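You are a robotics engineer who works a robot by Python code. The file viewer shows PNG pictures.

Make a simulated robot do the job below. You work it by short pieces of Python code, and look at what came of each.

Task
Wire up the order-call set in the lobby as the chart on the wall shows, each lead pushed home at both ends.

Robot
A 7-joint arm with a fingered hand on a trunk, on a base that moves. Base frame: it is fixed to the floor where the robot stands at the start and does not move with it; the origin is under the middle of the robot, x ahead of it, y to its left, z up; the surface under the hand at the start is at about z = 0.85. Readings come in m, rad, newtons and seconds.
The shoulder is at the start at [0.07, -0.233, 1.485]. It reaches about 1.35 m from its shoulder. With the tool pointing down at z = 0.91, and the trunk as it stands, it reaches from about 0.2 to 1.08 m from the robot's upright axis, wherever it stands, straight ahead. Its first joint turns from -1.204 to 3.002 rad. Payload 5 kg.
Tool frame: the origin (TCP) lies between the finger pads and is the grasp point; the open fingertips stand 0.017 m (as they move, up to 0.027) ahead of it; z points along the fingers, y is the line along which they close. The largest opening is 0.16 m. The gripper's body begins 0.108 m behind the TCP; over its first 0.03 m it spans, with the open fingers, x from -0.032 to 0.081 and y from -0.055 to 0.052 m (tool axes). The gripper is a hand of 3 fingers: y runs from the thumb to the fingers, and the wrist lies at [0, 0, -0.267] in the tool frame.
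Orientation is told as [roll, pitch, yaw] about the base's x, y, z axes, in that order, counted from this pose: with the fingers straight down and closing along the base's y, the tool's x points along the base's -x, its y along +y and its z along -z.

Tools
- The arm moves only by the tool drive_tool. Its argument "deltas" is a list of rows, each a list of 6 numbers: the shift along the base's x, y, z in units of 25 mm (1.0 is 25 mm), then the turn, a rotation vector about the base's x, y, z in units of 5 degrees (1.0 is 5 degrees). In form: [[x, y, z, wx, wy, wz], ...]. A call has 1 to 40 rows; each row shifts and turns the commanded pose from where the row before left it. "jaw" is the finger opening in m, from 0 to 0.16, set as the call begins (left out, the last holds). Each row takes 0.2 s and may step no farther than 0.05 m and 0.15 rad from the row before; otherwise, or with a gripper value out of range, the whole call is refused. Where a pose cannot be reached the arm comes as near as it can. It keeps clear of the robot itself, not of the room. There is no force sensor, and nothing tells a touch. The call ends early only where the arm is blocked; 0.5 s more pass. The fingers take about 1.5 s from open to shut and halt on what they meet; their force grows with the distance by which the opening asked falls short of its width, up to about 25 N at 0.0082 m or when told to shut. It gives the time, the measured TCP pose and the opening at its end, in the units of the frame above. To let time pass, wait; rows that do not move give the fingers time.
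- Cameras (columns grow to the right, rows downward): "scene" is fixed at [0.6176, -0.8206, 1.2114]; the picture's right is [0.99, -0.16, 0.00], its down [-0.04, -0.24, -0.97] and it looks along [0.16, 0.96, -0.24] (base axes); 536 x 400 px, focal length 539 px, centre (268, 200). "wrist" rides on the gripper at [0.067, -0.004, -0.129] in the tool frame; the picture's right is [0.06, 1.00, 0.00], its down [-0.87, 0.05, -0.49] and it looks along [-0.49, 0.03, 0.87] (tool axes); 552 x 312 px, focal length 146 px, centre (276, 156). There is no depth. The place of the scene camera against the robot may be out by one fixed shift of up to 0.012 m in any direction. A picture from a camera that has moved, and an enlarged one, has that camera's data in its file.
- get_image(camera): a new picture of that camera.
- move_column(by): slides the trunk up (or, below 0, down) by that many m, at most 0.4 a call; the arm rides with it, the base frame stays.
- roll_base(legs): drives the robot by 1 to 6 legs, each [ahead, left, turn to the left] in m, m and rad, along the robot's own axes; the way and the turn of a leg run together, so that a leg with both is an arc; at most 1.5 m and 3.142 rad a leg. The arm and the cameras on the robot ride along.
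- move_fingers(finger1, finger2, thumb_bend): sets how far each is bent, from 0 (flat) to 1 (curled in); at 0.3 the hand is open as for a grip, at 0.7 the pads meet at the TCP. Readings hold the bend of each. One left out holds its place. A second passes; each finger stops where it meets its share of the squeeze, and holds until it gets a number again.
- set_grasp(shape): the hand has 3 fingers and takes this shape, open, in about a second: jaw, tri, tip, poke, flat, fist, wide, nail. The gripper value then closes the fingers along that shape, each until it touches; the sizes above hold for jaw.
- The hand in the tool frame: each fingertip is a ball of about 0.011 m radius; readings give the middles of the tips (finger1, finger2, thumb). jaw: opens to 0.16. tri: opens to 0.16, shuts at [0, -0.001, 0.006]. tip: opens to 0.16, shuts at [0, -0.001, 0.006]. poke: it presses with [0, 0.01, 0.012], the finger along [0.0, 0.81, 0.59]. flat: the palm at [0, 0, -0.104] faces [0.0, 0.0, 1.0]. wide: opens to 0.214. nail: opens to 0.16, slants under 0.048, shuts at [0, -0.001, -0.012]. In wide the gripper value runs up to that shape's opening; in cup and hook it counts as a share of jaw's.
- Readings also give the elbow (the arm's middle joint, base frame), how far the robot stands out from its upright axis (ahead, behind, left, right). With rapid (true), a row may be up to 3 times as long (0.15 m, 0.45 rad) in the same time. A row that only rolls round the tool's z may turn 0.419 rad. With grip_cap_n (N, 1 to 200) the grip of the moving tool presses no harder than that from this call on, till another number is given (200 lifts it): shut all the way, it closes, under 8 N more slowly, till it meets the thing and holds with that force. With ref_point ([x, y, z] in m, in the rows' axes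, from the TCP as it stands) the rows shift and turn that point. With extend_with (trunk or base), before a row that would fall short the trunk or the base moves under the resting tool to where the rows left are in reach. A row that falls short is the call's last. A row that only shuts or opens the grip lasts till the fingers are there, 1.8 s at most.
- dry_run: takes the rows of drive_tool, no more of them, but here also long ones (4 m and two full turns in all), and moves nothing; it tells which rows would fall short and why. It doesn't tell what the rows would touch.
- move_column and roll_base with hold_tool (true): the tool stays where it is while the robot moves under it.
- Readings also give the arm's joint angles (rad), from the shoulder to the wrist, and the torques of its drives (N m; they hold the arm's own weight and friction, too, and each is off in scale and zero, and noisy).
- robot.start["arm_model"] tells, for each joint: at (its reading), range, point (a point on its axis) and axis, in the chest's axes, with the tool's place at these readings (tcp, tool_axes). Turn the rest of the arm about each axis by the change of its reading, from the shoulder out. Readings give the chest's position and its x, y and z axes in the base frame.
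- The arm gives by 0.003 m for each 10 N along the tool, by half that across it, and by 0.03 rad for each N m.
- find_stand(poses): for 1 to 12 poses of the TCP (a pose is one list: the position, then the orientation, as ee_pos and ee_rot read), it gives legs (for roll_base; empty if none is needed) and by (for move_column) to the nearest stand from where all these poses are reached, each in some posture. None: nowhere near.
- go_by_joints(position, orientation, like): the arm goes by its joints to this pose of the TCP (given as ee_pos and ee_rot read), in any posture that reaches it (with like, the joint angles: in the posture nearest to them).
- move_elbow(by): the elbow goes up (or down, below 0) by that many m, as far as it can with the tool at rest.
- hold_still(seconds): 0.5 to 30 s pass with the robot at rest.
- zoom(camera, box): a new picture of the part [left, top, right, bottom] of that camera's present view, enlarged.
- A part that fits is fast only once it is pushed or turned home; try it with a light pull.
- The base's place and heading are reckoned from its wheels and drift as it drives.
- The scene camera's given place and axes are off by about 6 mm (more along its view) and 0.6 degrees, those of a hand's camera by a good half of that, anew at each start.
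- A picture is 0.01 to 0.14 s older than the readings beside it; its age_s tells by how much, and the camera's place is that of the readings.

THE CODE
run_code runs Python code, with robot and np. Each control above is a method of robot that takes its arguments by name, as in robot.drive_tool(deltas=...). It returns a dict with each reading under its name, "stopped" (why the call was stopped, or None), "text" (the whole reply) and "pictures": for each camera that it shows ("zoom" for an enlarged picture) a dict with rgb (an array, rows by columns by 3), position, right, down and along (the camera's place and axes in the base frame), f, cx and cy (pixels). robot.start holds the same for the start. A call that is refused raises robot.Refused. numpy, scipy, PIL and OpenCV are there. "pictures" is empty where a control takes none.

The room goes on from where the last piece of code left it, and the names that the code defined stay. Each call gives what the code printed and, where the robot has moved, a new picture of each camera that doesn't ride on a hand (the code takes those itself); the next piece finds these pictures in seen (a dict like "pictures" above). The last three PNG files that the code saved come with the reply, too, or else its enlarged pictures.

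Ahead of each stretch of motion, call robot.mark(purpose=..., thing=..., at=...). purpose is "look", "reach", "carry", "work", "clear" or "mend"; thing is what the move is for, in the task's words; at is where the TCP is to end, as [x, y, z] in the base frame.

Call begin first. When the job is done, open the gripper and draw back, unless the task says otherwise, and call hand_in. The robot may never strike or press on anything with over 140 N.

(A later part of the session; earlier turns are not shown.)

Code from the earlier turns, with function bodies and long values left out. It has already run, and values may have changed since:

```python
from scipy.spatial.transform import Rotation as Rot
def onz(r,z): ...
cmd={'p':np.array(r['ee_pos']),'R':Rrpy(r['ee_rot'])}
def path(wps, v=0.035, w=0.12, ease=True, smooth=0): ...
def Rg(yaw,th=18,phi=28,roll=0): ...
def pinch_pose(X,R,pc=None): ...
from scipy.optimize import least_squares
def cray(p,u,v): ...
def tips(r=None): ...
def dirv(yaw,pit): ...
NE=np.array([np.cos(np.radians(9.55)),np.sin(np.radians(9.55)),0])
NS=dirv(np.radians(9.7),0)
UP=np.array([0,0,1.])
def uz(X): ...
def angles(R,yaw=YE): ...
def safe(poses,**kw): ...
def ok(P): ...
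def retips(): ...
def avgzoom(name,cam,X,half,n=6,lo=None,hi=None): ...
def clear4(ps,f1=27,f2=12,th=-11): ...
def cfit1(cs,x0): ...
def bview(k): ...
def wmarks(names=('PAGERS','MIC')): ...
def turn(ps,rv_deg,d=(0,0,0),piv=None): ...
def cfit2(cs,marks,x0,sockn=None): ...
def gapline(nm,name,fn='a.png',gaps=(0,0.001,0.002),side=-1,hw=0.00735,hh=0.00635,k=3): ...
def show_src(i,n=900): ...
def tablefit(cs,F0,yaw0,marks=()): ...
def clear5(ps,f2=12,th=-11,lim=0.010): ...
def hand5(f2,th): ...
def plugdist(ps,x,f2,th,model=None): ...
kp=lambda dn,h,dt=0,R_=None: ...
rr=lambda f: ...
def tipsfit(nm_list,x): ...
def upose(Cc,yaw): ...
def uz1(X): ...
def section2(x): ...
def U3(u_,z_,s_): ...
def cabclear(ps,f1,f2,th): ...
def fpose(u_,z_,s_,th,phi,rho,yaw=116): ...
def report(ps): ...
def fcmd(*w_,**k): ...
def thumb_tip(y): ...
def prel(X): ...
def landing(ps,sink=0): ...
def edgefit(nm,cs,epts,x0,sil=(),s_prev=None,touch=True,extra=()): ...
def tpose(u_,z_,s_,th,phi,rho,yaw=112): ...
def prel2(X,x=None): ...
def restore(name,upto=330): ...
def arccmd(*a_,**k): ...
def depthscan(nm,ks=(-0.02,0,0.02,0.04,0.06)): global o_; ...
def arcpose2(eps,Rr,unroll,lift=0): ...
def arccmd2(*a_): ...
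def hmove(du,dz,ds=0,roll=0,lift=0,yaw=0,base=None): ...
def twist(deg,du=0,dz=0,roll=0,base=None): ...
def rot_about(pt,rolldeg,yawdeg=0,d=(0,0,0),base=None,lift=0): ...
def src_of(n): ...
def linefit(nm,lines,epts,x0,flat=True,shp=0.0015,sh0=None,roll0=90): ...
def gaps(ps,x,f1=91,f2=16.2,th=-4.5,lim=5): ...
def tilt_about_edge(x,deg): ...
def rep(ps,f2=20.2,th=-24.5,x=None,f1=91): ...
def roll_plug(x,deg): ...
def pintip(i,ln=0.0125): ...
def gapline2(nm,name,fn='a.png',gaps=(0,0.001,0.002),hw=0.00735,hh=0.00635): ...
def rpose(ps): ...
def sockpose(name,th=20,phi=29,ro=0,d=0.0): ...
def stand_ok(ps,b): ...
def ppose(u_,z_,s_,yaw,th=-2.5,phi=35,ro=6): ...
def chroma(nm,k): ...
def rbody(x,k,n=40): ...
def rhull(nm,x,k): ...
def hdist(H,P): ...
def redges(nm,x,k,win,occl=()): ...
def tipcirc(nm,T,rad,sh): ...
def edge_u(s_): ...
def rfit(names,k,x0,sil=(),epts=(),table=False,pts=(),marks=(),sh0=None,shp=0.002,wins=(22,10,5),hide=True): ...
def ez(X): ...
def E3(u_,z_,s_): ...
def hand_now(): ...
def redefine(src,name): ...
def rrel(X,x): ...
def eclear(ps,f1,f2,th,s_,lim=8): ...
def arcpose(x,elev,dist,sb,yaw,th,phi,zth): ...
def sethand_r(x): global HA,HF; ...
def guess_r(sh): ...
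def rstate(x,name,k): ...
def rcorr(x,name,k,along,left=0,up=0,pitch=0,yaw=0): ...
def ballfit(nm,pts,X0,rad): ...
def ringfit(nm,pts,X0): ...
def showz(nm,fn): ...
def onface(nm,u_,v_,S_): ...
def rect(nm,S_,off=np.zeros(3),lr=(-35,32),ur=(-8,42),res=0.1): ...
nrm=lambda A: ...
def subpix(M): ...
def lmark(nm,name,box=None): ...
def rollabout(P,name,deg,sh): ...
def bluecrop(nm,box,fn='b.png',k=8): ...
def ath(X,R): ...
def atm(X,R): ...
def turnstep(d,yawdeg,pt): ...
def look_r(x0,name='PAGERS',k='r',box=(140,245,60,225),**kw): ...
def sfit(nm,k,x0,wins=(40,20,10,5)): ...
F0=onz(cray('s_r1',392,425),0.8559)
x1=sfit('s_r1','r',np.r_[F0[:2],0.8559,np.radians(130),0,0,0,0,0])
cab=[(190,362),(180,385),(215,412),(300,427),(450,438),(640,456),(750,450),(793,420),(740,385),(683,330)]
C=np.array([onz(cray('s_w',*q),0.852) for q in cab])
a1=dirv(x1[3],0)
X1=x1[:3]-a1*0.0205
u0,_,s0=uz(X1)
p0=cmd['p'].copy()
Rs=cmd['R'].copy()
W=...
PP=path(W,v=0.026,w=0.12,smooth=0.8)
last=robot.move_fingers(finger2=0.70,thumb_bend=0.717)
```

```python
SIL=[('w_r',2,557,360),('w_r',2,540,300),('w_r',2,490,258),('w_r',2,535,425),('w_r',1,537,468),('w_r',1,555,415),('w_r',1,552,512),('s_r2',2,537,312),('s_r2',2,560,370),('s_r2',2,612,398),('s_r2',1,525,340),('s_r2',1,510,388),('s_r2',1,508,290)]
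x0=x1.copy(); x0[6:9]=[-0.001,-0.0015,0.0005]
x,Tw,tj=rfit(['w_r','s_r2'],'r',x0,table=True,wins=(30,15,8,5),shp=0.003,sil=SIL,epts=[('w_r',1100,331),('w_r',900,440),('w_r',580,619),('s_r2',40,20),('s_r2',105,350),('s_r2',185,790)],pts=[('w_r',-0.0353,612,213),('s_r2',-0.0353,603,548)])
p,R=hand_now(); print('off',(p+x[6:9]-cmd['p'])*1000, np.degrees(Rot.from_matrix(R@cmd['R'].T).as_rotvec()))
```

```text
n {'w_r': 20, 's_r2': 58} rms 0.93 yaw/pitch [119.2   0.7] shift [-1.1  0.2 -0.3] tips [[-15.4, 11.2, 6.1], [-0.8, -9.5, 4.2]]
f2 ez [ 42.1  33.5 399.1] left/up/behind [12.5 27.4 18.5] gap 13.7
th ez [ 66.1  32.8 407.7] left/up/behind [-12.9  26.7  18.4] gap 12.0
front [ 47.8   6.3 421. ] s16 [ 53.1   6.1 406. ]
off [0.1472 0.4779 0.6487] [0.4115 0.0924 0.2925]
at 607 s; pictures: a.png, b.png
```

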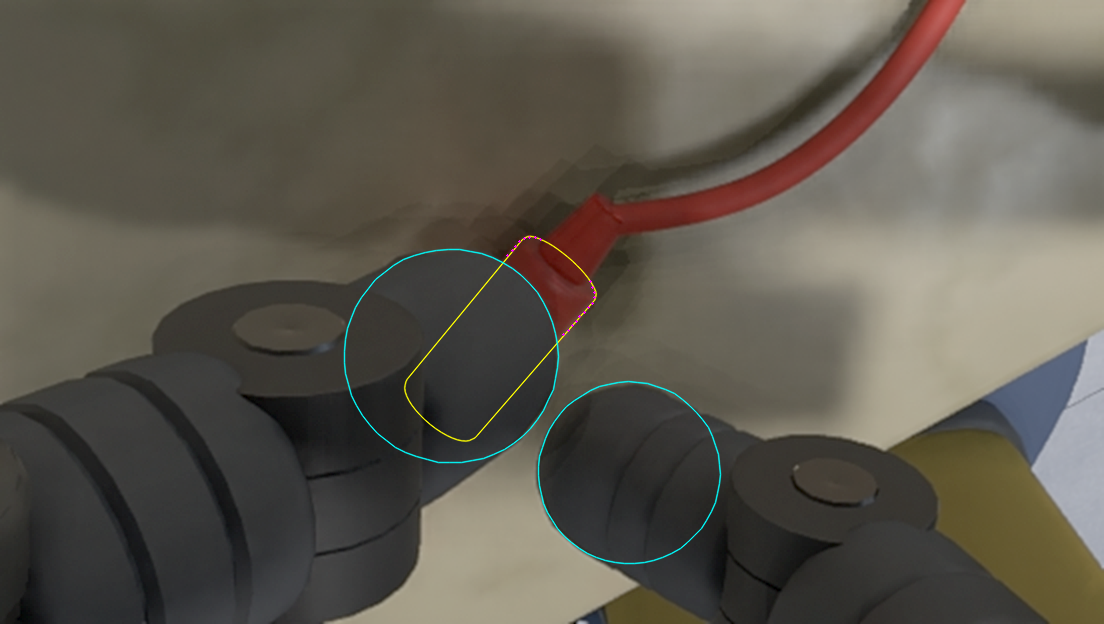

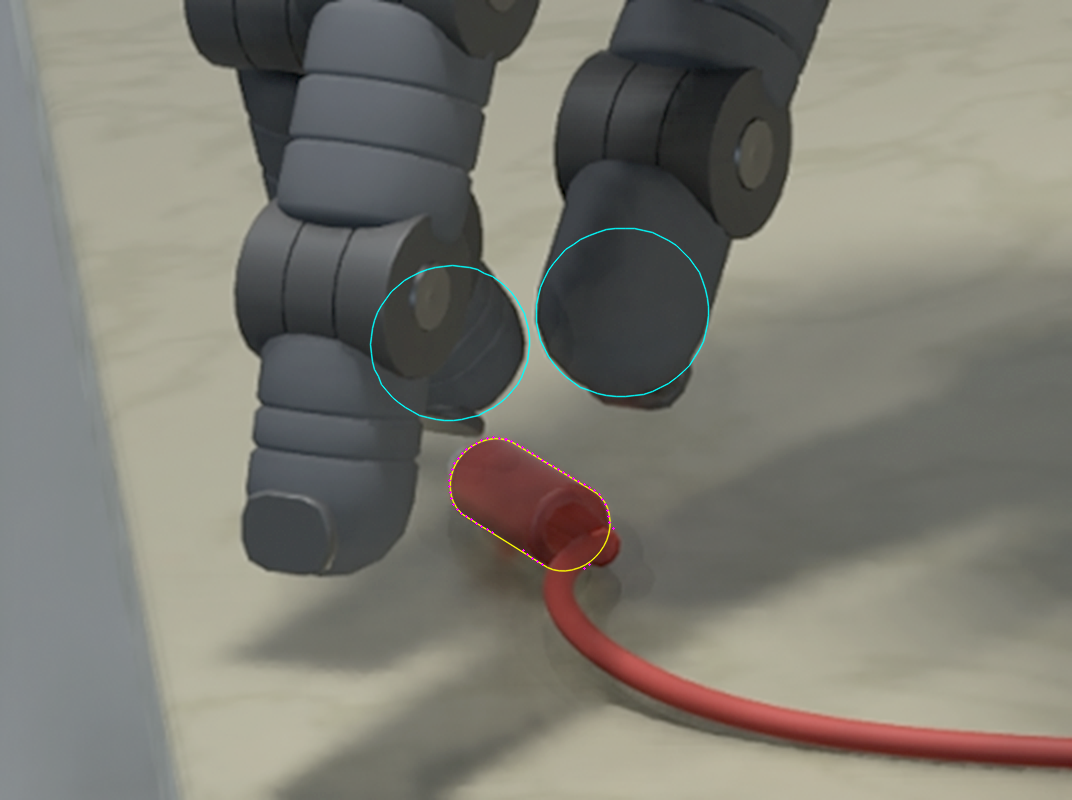

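```python
e=np.array([0.0001,0.0005,0.0003])
a1=dirv(x[3],0); X1=x[:3]-a1*0.0202; u0,_,s0=uz(X1)
PP=path([ppose(u0,20,s0,119)],v=0.006)+[ppose(u0,z_,s0,119) for z_ in(17.5,15.8,15.0,14.9)]
robot.mark(purpose='reach',thing='red lead, second plug',at=[float(v) for v in PP[-1][0]])
safe(PP); print(last['fingertips'],[ez(t) for t in tips()])
W=[ppose(32,14.9,s0-7,110),ppose(9,14.9,s0-14,100)]
PP=path(W,v=0.008,w=0.06,smooth=1.5)
robot.mark(purpose='carry',thing='red lead, second plug: slide it to the counter edge',at=[float(v) for v in ppose(1,15,s0-15,98)[0]])
safe(PP); print(last['fingertips'],last['joint angles']); retips()
T=tips(); Xc=T[1:].mean(0)-UP*0.008
avgzoom('w_r','wrist',Xc,52,4); avgzoom('s_r2','scene',Xc,36,4)
```

```text
err mm [1.3 0.5 2. ] deg [0.51 0.04 0.29]
[[0.0152, 0.0905, 0.0054], [-0.0147, 0.0113, 0.006], [-0.0004, -0.0101, 0.0036]] [array([ 22. ,  24.4, 315.3]), array([ 43.5,  16.5, 397. ]), array([ 67.7,  16.3, 406.3])]
err mm [ 0.5 -0.3  2.9] deg [ 0.42 -0.21  0.21]
[[0.0152, 0.0905, 0.0054], [-0.0148, 0.0105, 0.0086], [0.0, -0.0088, 0.004]] [1.487, 0.166, -2.15, 2.149, -1.121, -0.281, -0.442]
tips [[15.7, 90.6, 5.5], [-14.7, 9.7, 5.1], [0.2, -10.3, 3.9]]
at 611 s; pictures: scene, w_r.png, s_r2.png
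```

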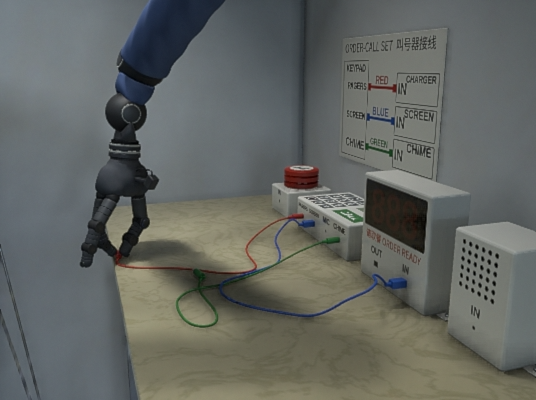

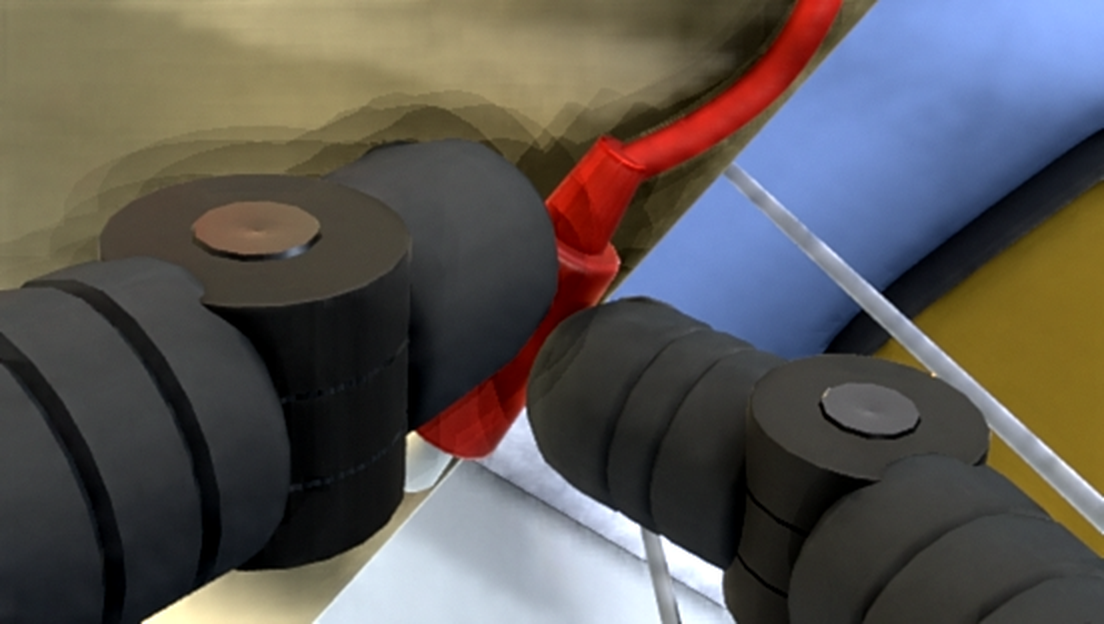

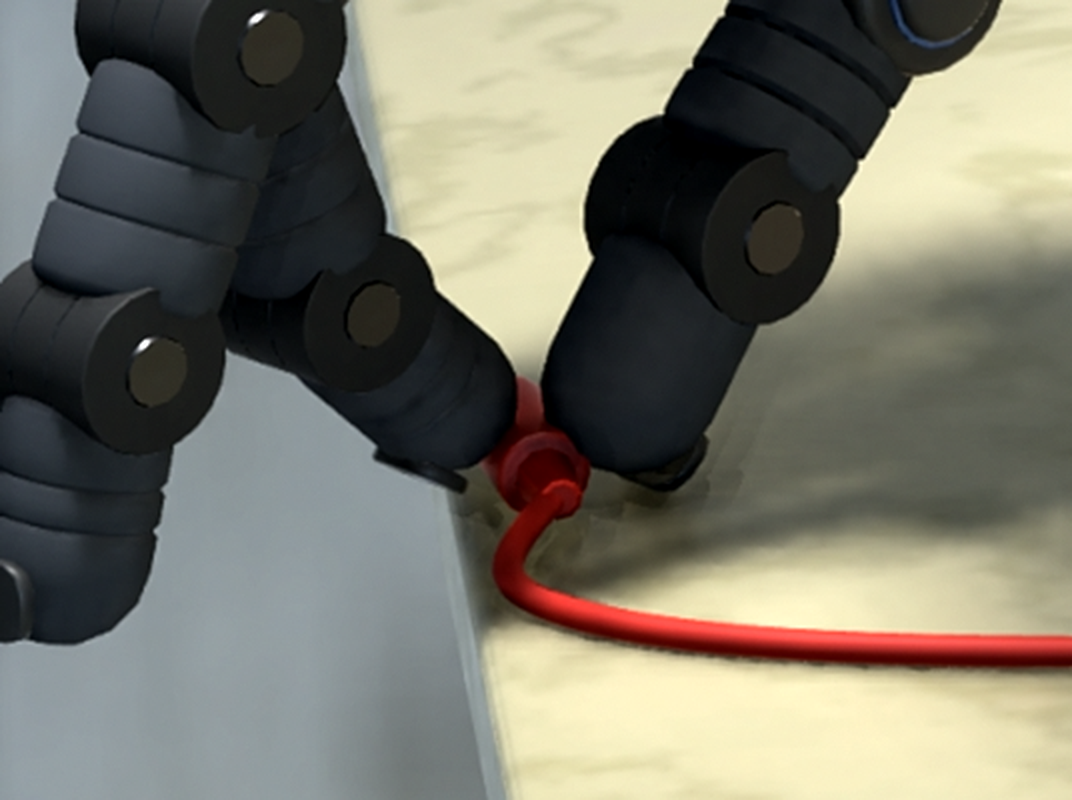

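```python
SIL=[('w_r',2,558,275),('w_r',2,540,200),('w_r',2,490,150),('w_r',2,530,340),('w_r',1,527,400),('w_r',1,545,340),('w_r',1,545,457),('s_r2',2,541,385),('s_r2',2,565,440),('s_r2',2,625,473),('s_r2',1,518,395),('s_r2',1,503,442),('s_r2',1,500,345)]
EP=[('w_r',875,2),('w_r',725,170),('w_r',460,462),('w_r',315,620),('s_r2',358,30),('s_r2',392,210),('s_r2',480,630),('s_r2',512,790)]
x0=x.copy(); aq=dirv(np.radians(108),0); x0[:3]=Xc+aq*0.020; x0[2]=0.8559; x0[3]=np.radians(108); x0[4]=0
x,Tw,tj=rfit(['w_r','s_r2'],'r',x0,table=True,wins=(30,15,8,5),shp=0.003,sil=SIL,epts=EP,pts=[('w_r',-0.0353,622,157),('s_r2',-0.0353,563,499)])
p,R=hand_now(); print('off',(p+x[6:9]-cmd['p'])*1000)
```

```text
n {'w_r': 31, 's_r2': 25} rms 0.57 yaw/pitch [107.8   0.8] shift [-2.1  0.  -0.1] tips [[-15.3, 10.7, 4.7], [-0.4, -9.2, 3.2]]
f2 ez [ -1.1  16.4 386.8] left/up/behind [11.5 10.3 16.9] gap -1.1
th ez [ 23.8  15.4 386.4] left/up/behind [-13.1   9.4  20.9] gap -1.5
front [  7.9   6.4 405.3] s16 [ 10.1   6.1 389.5]
off [ 0.1675 -1.019   0.6233]
at 611 s; pictures: a.png, b.png
```

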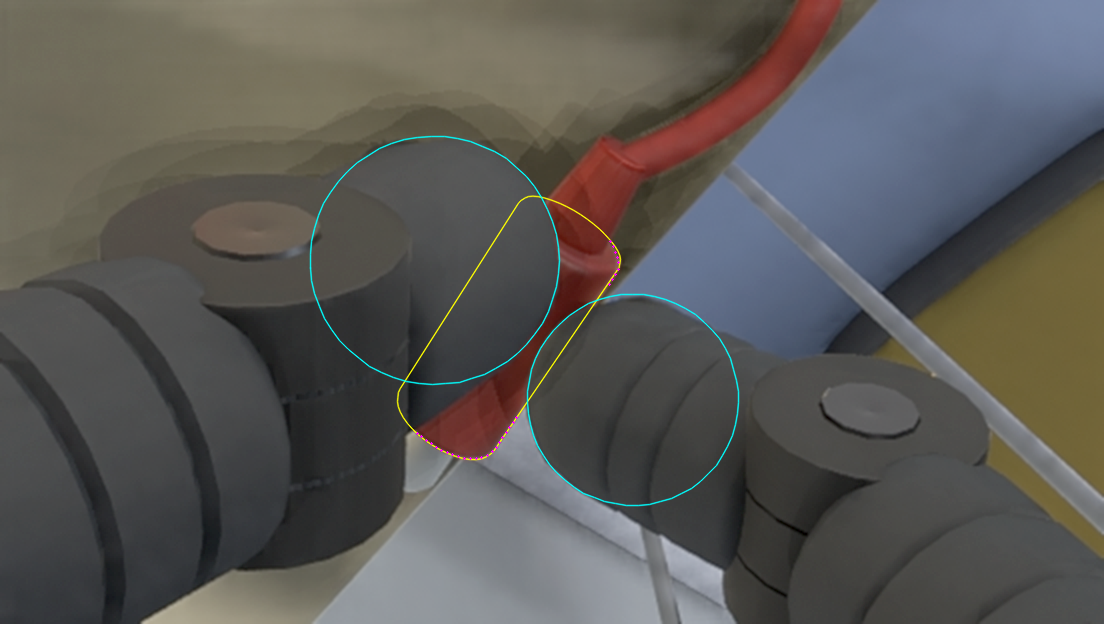

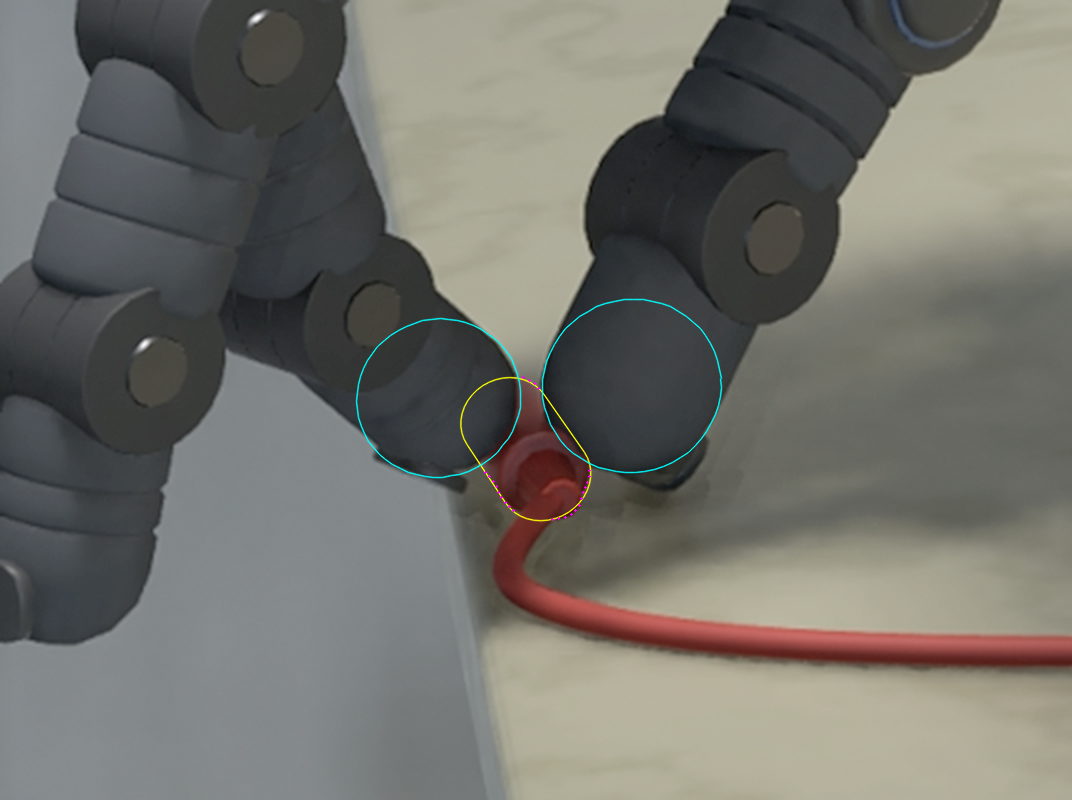

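```python
W=[ppose(5.0,14.9,s0+2,98),ppose(3.4,14.9,s0+50,97),ppose(2.2,14.9,s0+68,97)]
PP=path(W,v=0.009,w=0.06,smooth=1.0)
robot.mark(purpose='carry',thing='red lead, second plug: slide it to the counter edge',at=[float(v) for v in W[-1][0]])
safe(PP); print(last['fingertips'],last['joint angles']); retips()
T=tips(); Xc=T[1:].mean(0)-UP*0.008
avgzoom('w_r','wrist',Xc,52,4); avgzoom('s_r2','scene',Xc,36,4)
```

```text
err mm [0.3 0.5 0.7] deg [ 0.28 -0.43  0.17]
[[0.0152, 0.0905, 0.0054], [-0.0141, 0.0133, 0.0077], [-0.0001, -0.0108, 0.004]] [1.45, 0.019, -2.103, 2.072, -1.157, -0.253, -0.298]
tips [[15.5, 90.5, 5.5], [-14.8, 13.8, 6.2], [-0.0, -10.3, 2.9]]
at 614 s; pictures: scene, w_r.png, s_r2.png
```

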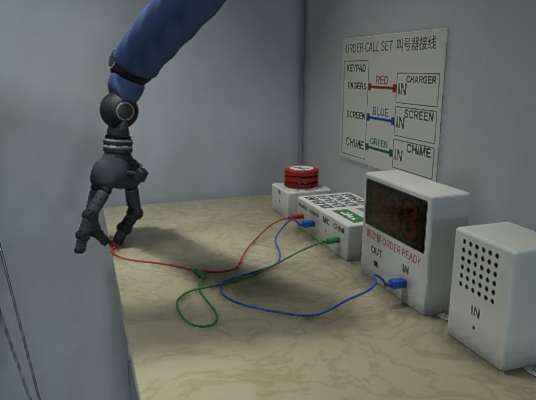

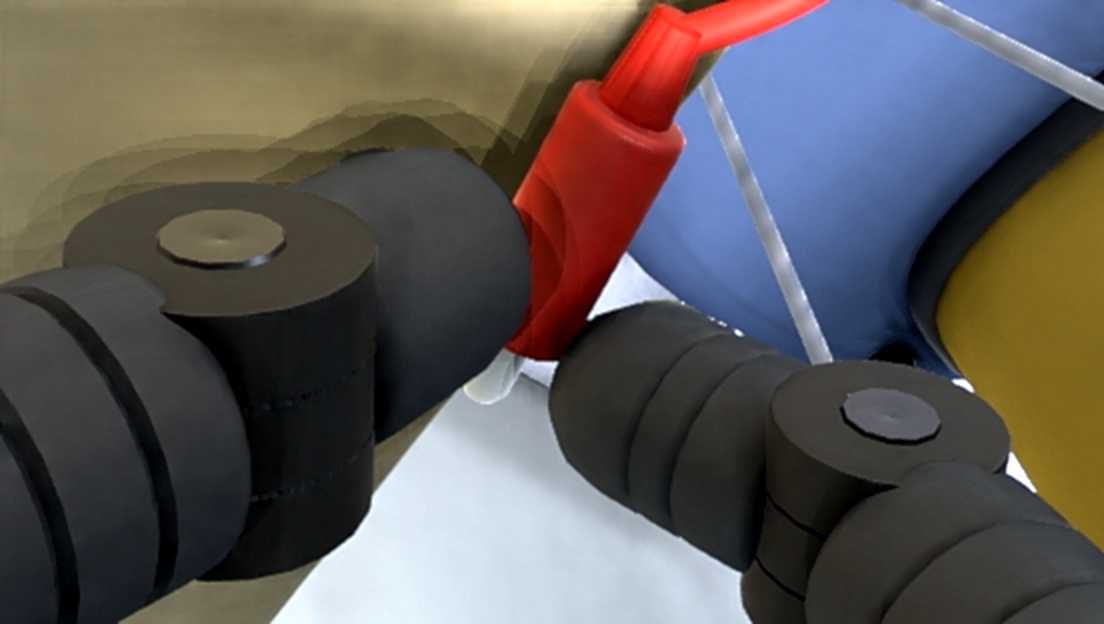

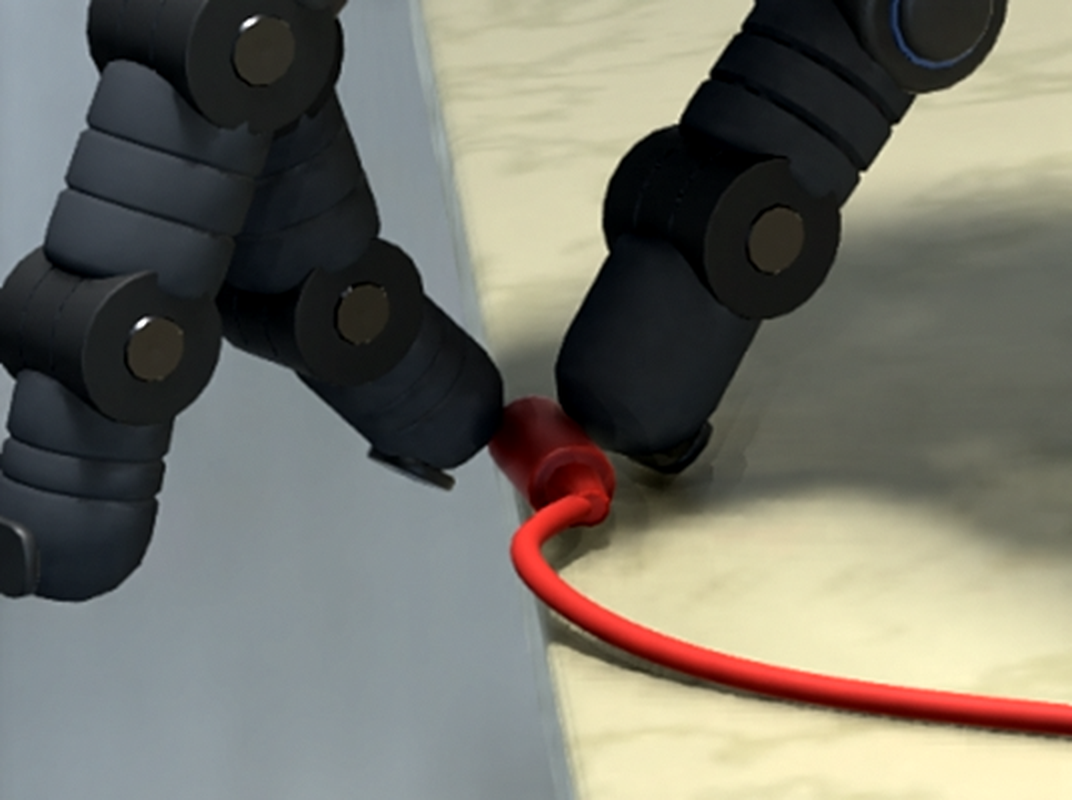

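```python
SIL=[('w_r',2,531,275),('w_r',2,512,205),('w_r',2,460,156),('w_r',2,505,345),('w_r',1,549,405),('w_r',1,567,347),('w_r',1,567,460),('s_r2',2,556,375),('s_r2',2,578,425),('s_r2',2,635,458),('s_r2',1,503,393),('s_r2',1,488,440),('s_r2',1,485,345)]
EP=[('w_r',725,48),('w_r',688,95),('w_r',440,412),('w_r',274,620),('s_r2',425,30),('s_r2',480,300),('s_r2',552,660),('s_r2',577,790)]
x0=x.copy(); aq=dirv(np.radians(110),0); x0[:3]=Xc+aq*0.005; x0[2]=0.8565; x0[3]=np.radians(110); x0[4]=-0.05
x,Tw,tj=rfit(['w_r','s_r2'],'r',x0,table=False,wins=(40,25,15,8,5),shp=0.003,sil=SIL,epts=EP,pts=[('w_r',-0.0353,677,22),('s_r2',-0.0353,594,507)])
p,R=hand_now(); print('off',(p+x[6:9]-cmd['p'])*1000)
```

```text
n {'w_r': 71, 's_r2': 41} rms 0.57 yaw/pitch [109.9   0.5] shift [-2.2 -3.1 -0.2] tips [[-15.5, 14.9, 5.5], [-0.4, -9.9, 2.8]]
f2 ez [-11.2  16.1 464.9] left/up/behind [13.9  8.7  1.8] gap -0.1
th ez [ 18.   15.9 465.7] left/up/behind [-14.9   8.5   6.2] gap -0.4
front [  2.2   7.4 469.2] s16 [  5.    7.3 453.5]
off [ 0.1708 -3.5079  0.7631]
at 614 s; pictures: a.png, b.png
```

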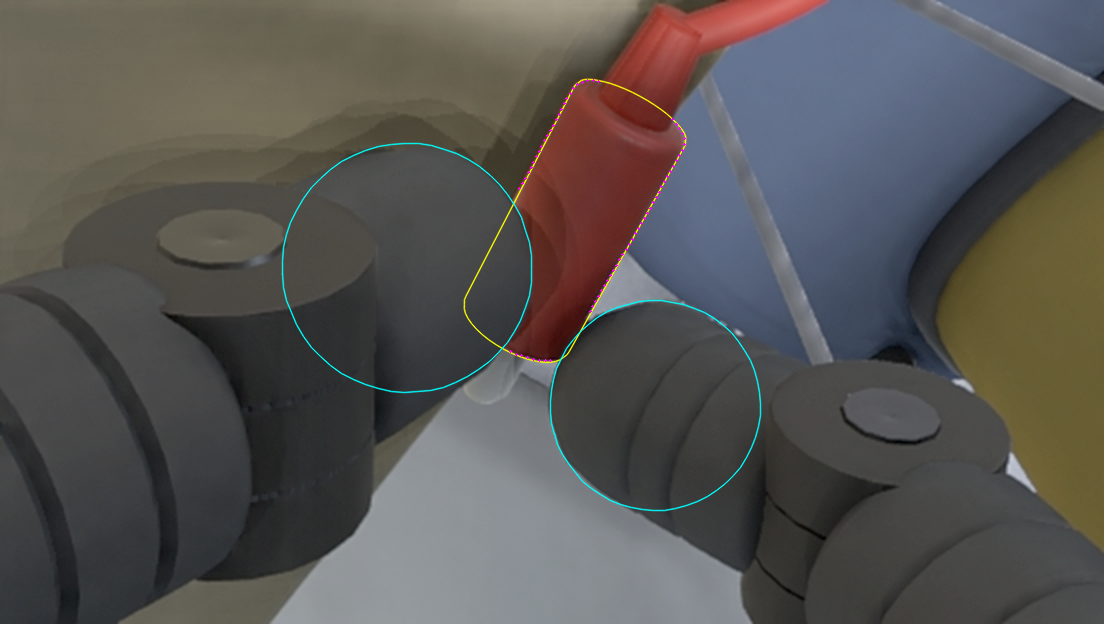

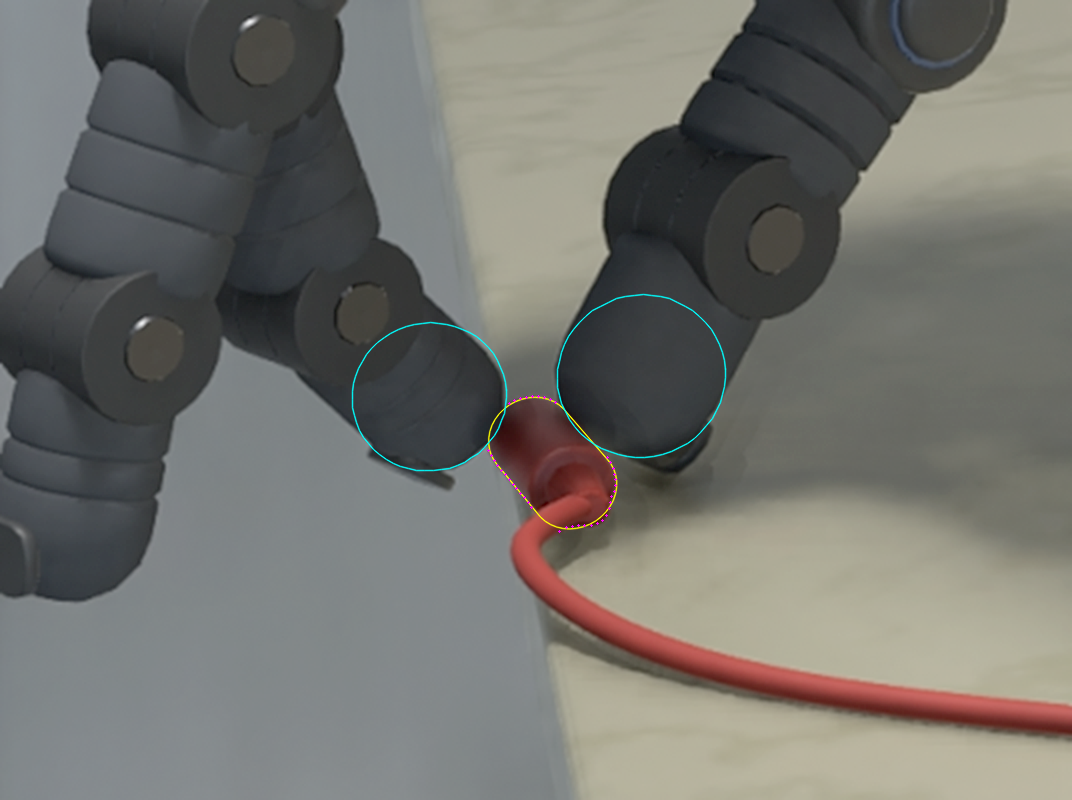

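```python
robot.mark(purpose='reach',thing='red lead, second plug (at its rear rim)',at=[float(v) for v in E3(-1,6,440)])
last=robot.move_fingers(finger2=0.675,thumb_bend=0.64); print(last['fingertips']); retips()
xq=x.copy(); xq[2]=0.8559; xq[4]=0
p,R=hand_now(); dv=p+x[6:9]-cmd['p']
FF=np.array([-0.015,0.016,0.006]); TT=np.array([0,-0.0245,0.0035])
AR=[arcpose(xq,el,18.3,sb,yw,th_,35,zt)[0] for el,sb,yw,th_,zt in ((32,4,98,-2,17.0),(31,10,100,0,17.5),(29,17,103,2,18),(26,23,106,5,18.5),(23,27,108,7,19))]
for q in AR: print(angles(q[1],110).round(1),rrel(q[0]+q[1]@FF,xq),rrel(q[0]+q[1]@TT,xq),eclear(q,91,16,-24.5,450))
print((AR[0][0]-dv-cmd['p'])*1000)
```

```text
[[0.0152, 0.0905, 0.0054], [-0.0144, 0.0175, 0.0053], [0.0002, -0.0233, 0.0054]]
tips [[15.5, 90.5, 5.5], [-14.9, 16.7, 5.1], [-0.0, -23.5, 4.0]]
[-1.7 23.   1.6] [15.5  9.7  4. ] [-27.7  10.9   1.8] {'th1': 3.9, 'thN': 0.8}
[ 0.1 25.   0.7] [15.7  9.4 10. ] [-27.4  11.4   6.4] {'th1': 4.4, 'thN': 1.5, 'f2N': 7.2}
[ 2.  28.  -0.4] [16.   8.9 17. ] [-26.8  11.9  11.2] {'th1': 4.9, 'thN': 2.1, 'f2a': 7.9, 'f2N': 5.8}
[ 4.9 31.  -1.6] [16.4  8.  23. ] [-25.9  12.4  15.2] {'th1': 5.4, 'thN': 2.8, 'f2a': 6.8, 'f2N': 4.8}
[ 6.9 33.  -2.9] [16.8  7.2 27. ] [-25.   12.9  17.8] {'th1': 5.9, 'thN': 3.5, 'f2a': 5.9, 'f2N': 4.1}
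[ 0.9991 -0.2928  0.7107]
at 615 s; pictures: scene
```

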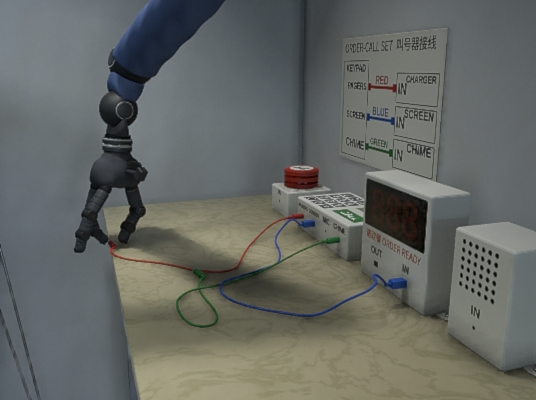

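```python
avgzoom('w_r','wrist',Xc,52,4); avgzoom('s_r2','scene',Xc,36,4)
x,Tw,tj=rfit(['w_r','s_r2'],'r',x,table=True,wins=(40,25,15,8,5),shp=0.001,epts=EP[2:4]+EP[4:])
```

```text
n {'w_r': 112, 's_r2': 60} rms 0.51 yaw/pitch [109.9   0.6] shift [-1.8  1.1 -0.1] tips [[-14.9, 16.7, 5.1], [-0.0, -23.5, 4.0]]
f2 ez [-12.9  17.8 466.9] left/up/behind [14.8 11.5  3.1] gap 2.3
th ez [ 28.7  14.5 476.1] left/up/behind [-27.8   8.2   1.5] gap 11.4
front [  1.    6.3 472.7] s16 [  3.8   6.1 456.9]
at 615 s; pictures: s_r2.png, a.png, b.png
```

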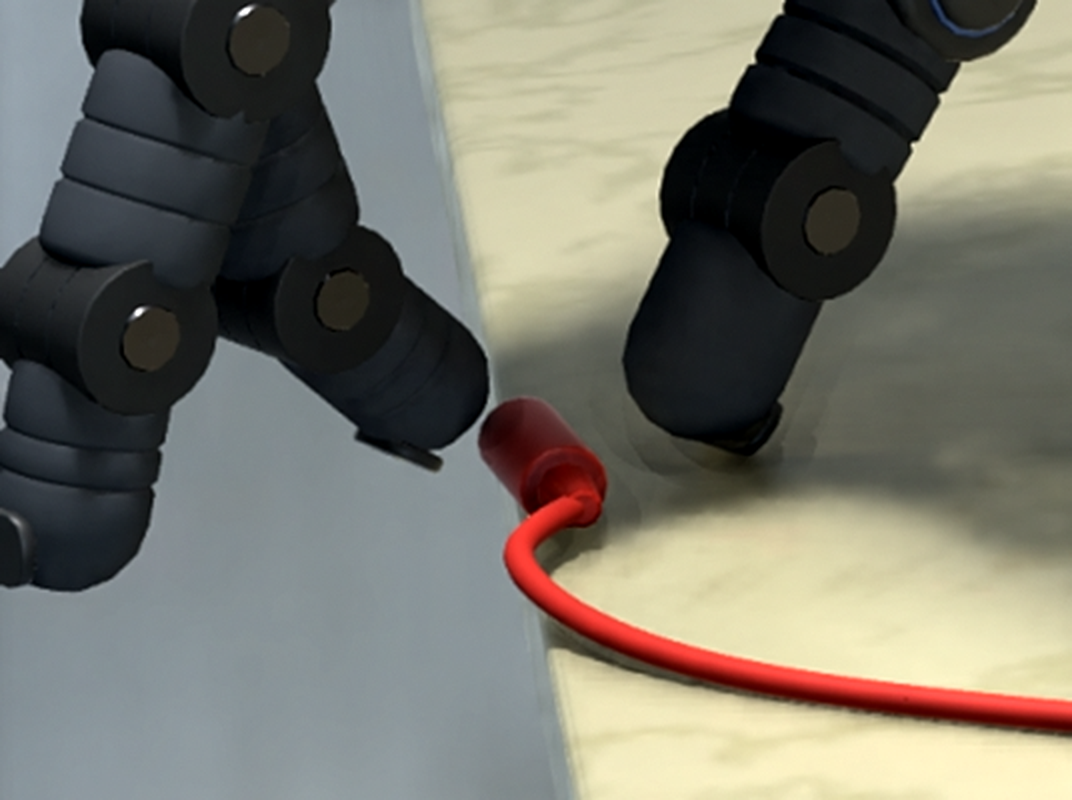

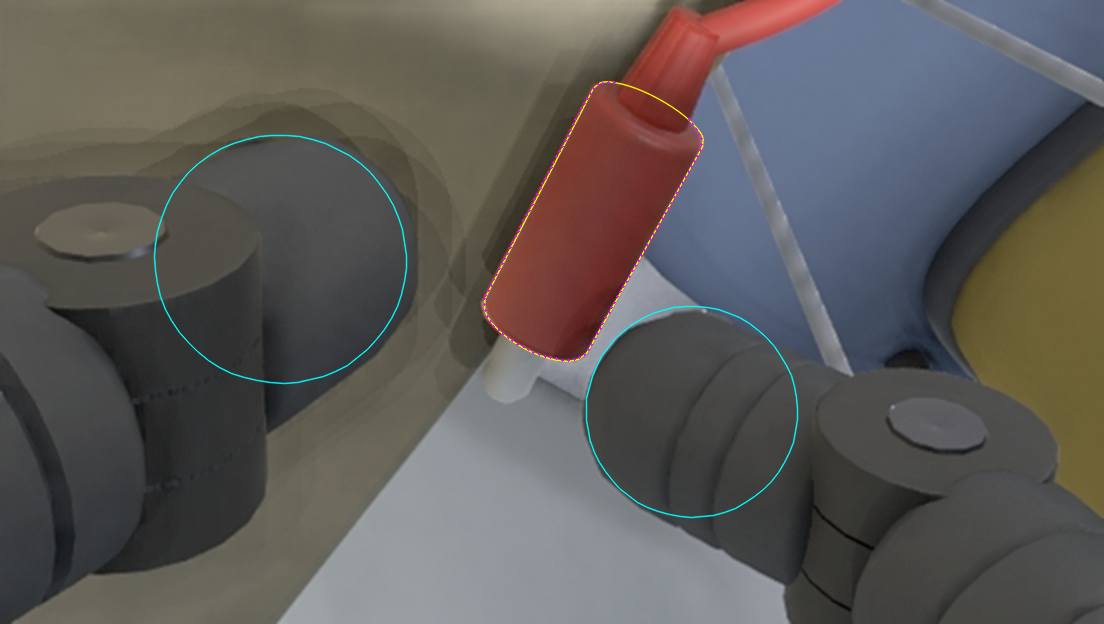

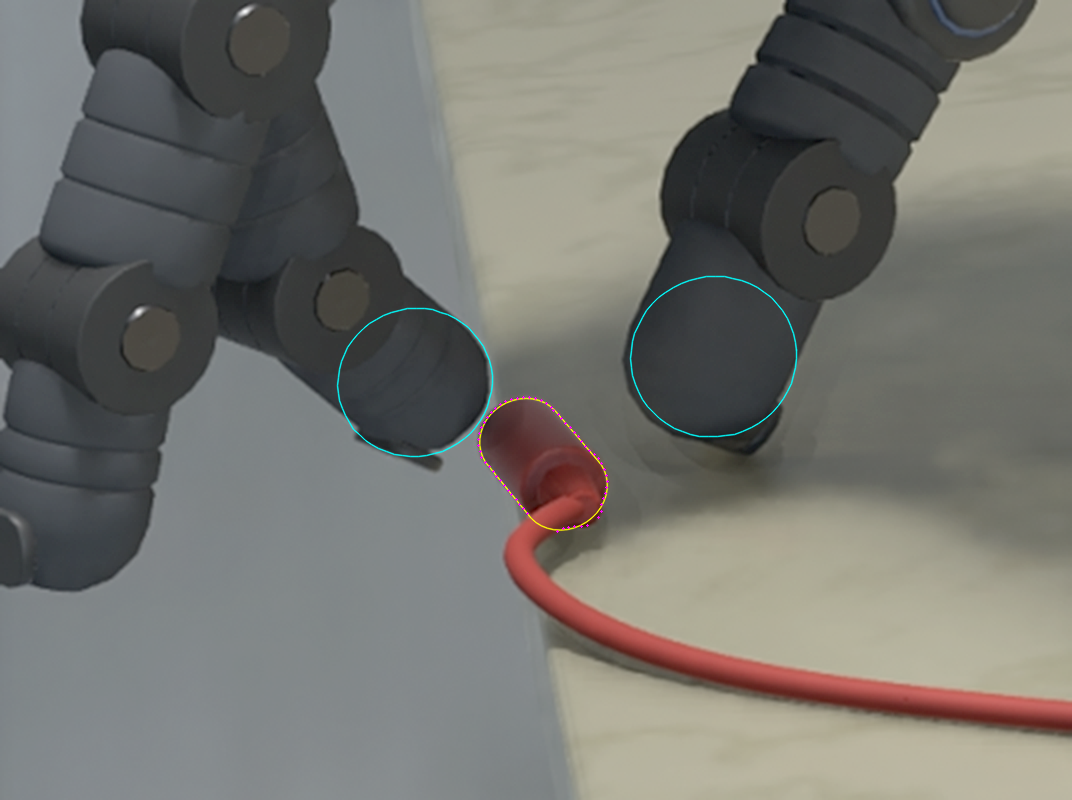

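```python
xq=x.copy(); xq[2]=0.8559; xq[4]=0; aq=dirv(xq[3],0); nq=np.cross(UP,aq)
p,R=hand_now(); dv=p+x[6:9]-cmd['p']; print(dv*1000)
FC=np.array([-0.015,0.0105,0.0062]); TC=np.array([0,-0.0135,0.0035])
def finalpose(xq,sb,uf=-12.0,zf=-2.0,zt=14.9,th=16):
    aq=dirv(xq[3],0); nq=np.cross(UP,aq); yw=np.degrees(xq[3])
    def res(v):
        R_=Rg(yw,th,v[0],v[1]); F=xq[:3]-aq*sb/1000+nq*v[2]/1000; F[2]=0.8498+zf/1000; Tt=F+R_@(TC-FC)
        return [(Tt-F)@aq*1000,(Tt[2]-0.8498)*1000-zt,(F@NE-E3(0,0,uz(F)[2])@NE)*1000-uf]
    v=least_squares(res,[35,-25,17.],diff_step=1e-3).x; R_=Rg(yw,th,v[0],v[1]); F=xq[:3]-aq*sb/1000+nq*v[2]/1000; F[2]=0.8498+zf/1000
    return (F-R_@FC,R_),v
PF,v=finalpose(xq,28.5); print(v)
FF=np.array([-0.015,0.0167,0.0055]); TT=np.array([0,-0.0235,0.0038])
def rep(q,xq,FF_,TT_):
    f=rrel(q[0]+q[1]@FF_,xq); t=rrel(q[0]+q[1]@TT_,xq)
    print(angles(q[1],np.degrees(xq[3])).round(1),'f2',f,'gap %.1f'%(np.hypot(f[0],f[1])-16.5),'th',t,'gap %.1f'%(np.hypot(t[0],t[1])-17.6),eclear(q,91,FF_[1]*1000,TT_[1]*1000,uz(q[0])[2],6))
rep(PF,xq,FC,TC); rep(PF,xq,FF,TT)
```

```text
[-1.0763 -0.1879  1.8693]
[ 33.5729 -30.8024  18.2054]
[ 16.   33.6 -30.8] f2 [18.2 -8.1 28.5] gap 3.4 th [-4.7  8.8 28.5] gap -7.6 {'th1': 2.1, 'thN': 5.1, 'f2a': 1.6, 'f2N': 0.1}
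[ 16.   33.6 -30.8] f2 [ 22.5 -11.   32. ] gap 8.5 th [-11.2  14.1  23.1] gap 0.4 {'f2a': 4.9, 'f2N': 3.9}
at 615 s; pictures: none, as the robot has not moved
```

```python
PF,v=finalpose(xq,28.3,uf=-12.5,zf=-1.8,zt=15.0)
AR=[arcpose(xq,el,ds,sb,yw,th_,ph,zt)[0] for el,ds,sb,yw,th_,ph,zt in ((37,19,5,98,-2,35,16.8),(33,19,11,100,1,35,18),(25,19.3,19,103,5,35,19),(13,20,26,106,9,34.5,20),(0,21,30,108,12,34,20.8),(-12,22.5,31.5,109.5,14.5,34,21),(-21,24,31.8,110,15.7,33.6,20.8))]+[PF]
for q in AR: rep(q,xq,FF,TT)
dv2=np.array([-0.0011,-0.0008,0.0009])
PP=[(q[0]-dv2,q[1]) for q in AR]; print((PP[0][0]-cmd['p'])*1000,ok(PP))
```

```text
[-1.4 23.1  3.2] f2 [15.2 11.4  5. ] gap 2.5 th [-27.7  10.7   3. ] gap 12.1 {'th1': 4.0, 'thN': 0.8}
[ 1.1 25.1  0.3] f2 [15.9 10.3 11. ] gap 2.4 th [-26.8  11.9   7.6] gap 11.7 {'th1': 5.2, 'thN': 2.3}
[ 4.6 28.1 -3.5] f2 [17.5  8.2 19. ] gap 2.8 th [-24.8  12.9  13.5] gap 10.4 {'thN': 3.9}
[ 8.4 30.6 -9.1] f2 [19.5  4.5 26. ] gap 3.5 th [-21.8  13.9  18.8] gap 8.3 {'thN': 5.9}
[ 11.5  32.1 -15.8] f2 [21.  0. 30.] gap 4.5 th [-18.5  14.7  21.8] gap 6.0 {'f2a': 5.0}
[ 14.4  33.6 -22.2] f2 [22.  -4.7 31.5] gap 6.0 th [-15.1  14.9  22.5] gap 3.6 {'f2a': 4.6, 'f2N': 5.2}
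[ 15.7  33.7 -27.8] f2 [22.4 -8.6 31.8] gap 7.5 th [-12.5  14.7  22.8] gap 1.7 {'f2a': 4.9, 'f2N': 4.4}
[ 16.   33.6 -30.6] f2 [ 23.  -10.8  31.8] gap 8.9 th [-10.8  14.2  22.9] gap 0.2 {'f2a': 5.4, 'f2N': 4.5}
[ 0.2472 -1.0116  2.1857] OK
at 615 s; pictures: scene
```

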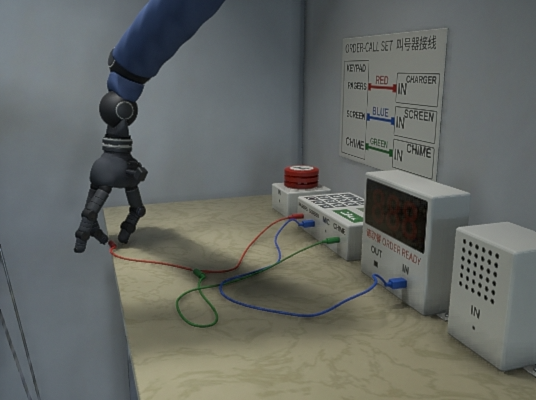

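```python
safe(path(PP[:-1],v=0.006,w=0.09)); print(last['joint angles']); retips()
T=tips(); Xc=T[1:].mean(0)
avgzoom('w_r','wrist',Xc+aq*0.006,48,4); avgzoom('s_r2','scene',Xc,36,4)
```

```text
err mm [ 1.3 -0.3  1.8] deg [ 0.09 -0.31  0.19]
[1.189, 0.445, -2.196, 2.328, -0.396, -1.136, -1.417]
tips [[15.7, 90.2, 6.0], [-14.6, 15.4, 5.5], [0.2, -24.7, 4.3]]
at 618 s; pictures: scene, w_r.png, s_r2.png
```

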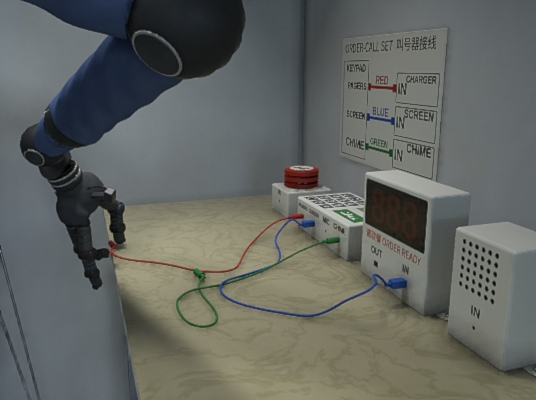

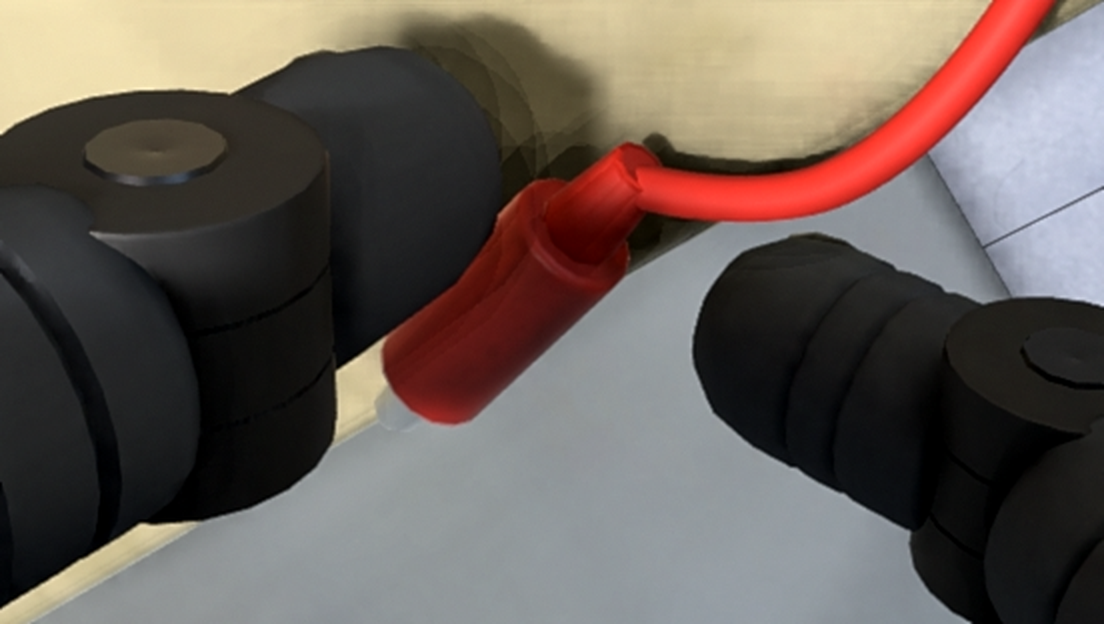

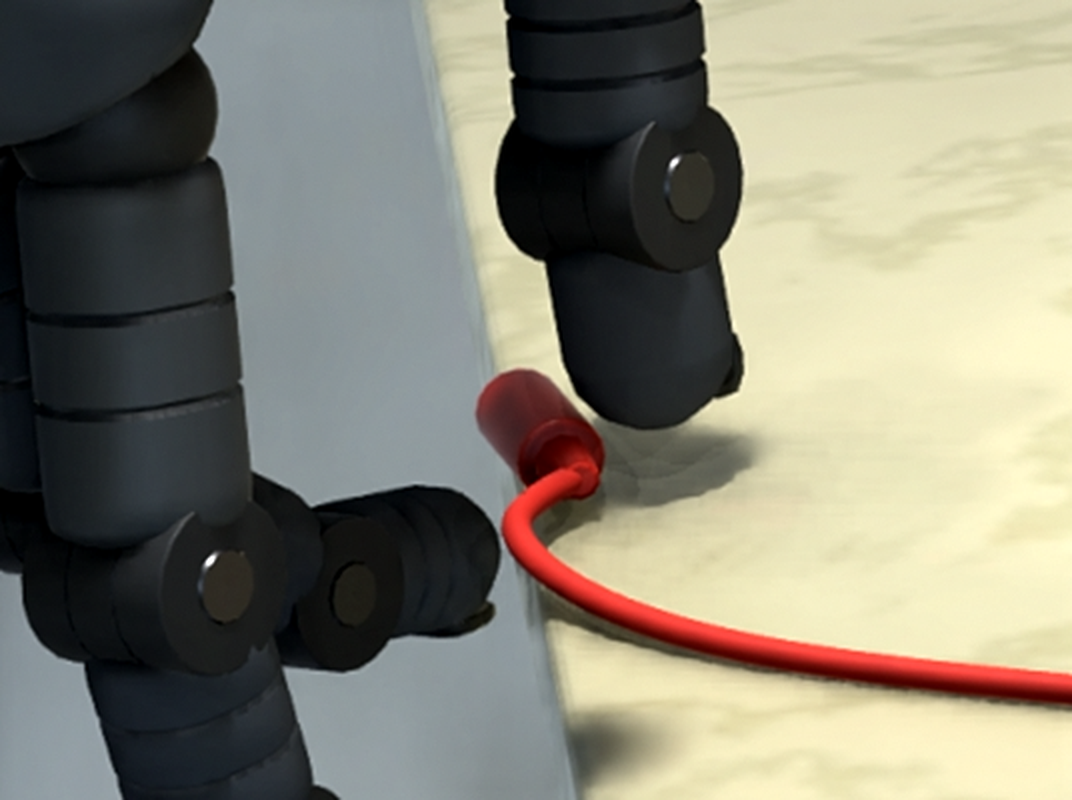

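```python
SIL=[('w_r',2,502,190),('w_r',2,485,120),('w_r',2,430,62),('w_r',1,693,345),('w_r',1,712,285),('w_r',1,710,402),('s_r2',2,566,370),('s_r2',2,600,415),('s_r2',2,650,429),('s_r2',2,700,413),('s_r2',1,500,555),('s_r2',1,480,508),('s_r2',1,490,590)]
EP=[('w_r',1098,3),('w_r',930,105),('w_r',700,230),('w_r',635,268),('w_r',350,441),('w_r',40,620),('s_r2',432,30),('s_r2',485,290),('s_r2',556,650),('s_r2',582,790)]
x0=xq.copy(); x0[6:9]=[-0.002,-0.0005,-0.0005]
x,Tw,tj=rfit(['w_r','s_r2'],'r',x0,table=True,wins=(30,15,8,5),shp=0.003,sil=SIL,epts=[q for q in EP if q[1]!=930])
p,R=hand_now(); dv=p+x[6:9]-cmd['p']; print('off',dv*1000)
rep((p+x[6:9],R),x,FC,TC)
```

```text
n {'w_r': 85, 's_r2': 62} rms 0.51 yaw/pitch [110.6   1.1] shift [-1.2  0.7  0.7] tips [[-15.4, 16.9, 5.1], [-0.3, -23.1, 4.6]]
f2 ez [-14.4  -2.7 437.2] left/up/behind [21.5 -8.5 31.7] gap 6.6
th ez [ 18.6  19.6 452.7] left/up/behind [-13.8  13.6  22.3] gap 1.8
front [  1.    6.4 472.3] s16 [  3.9   6.1 456.6]
off [ 0.5518 -0.5775  0.5313]
[ 15.5  33.3 -28.3] f2 [16.5 -6.2 28.2] gap 1.1 th [-7.1  9.7 28.1] gap -5.6 {'th1': 2.7, 'thN': 5.2, 'f2a': -0.3, 'f2N': -0.6}
at 618 s; pictures: a.png, b.png
```

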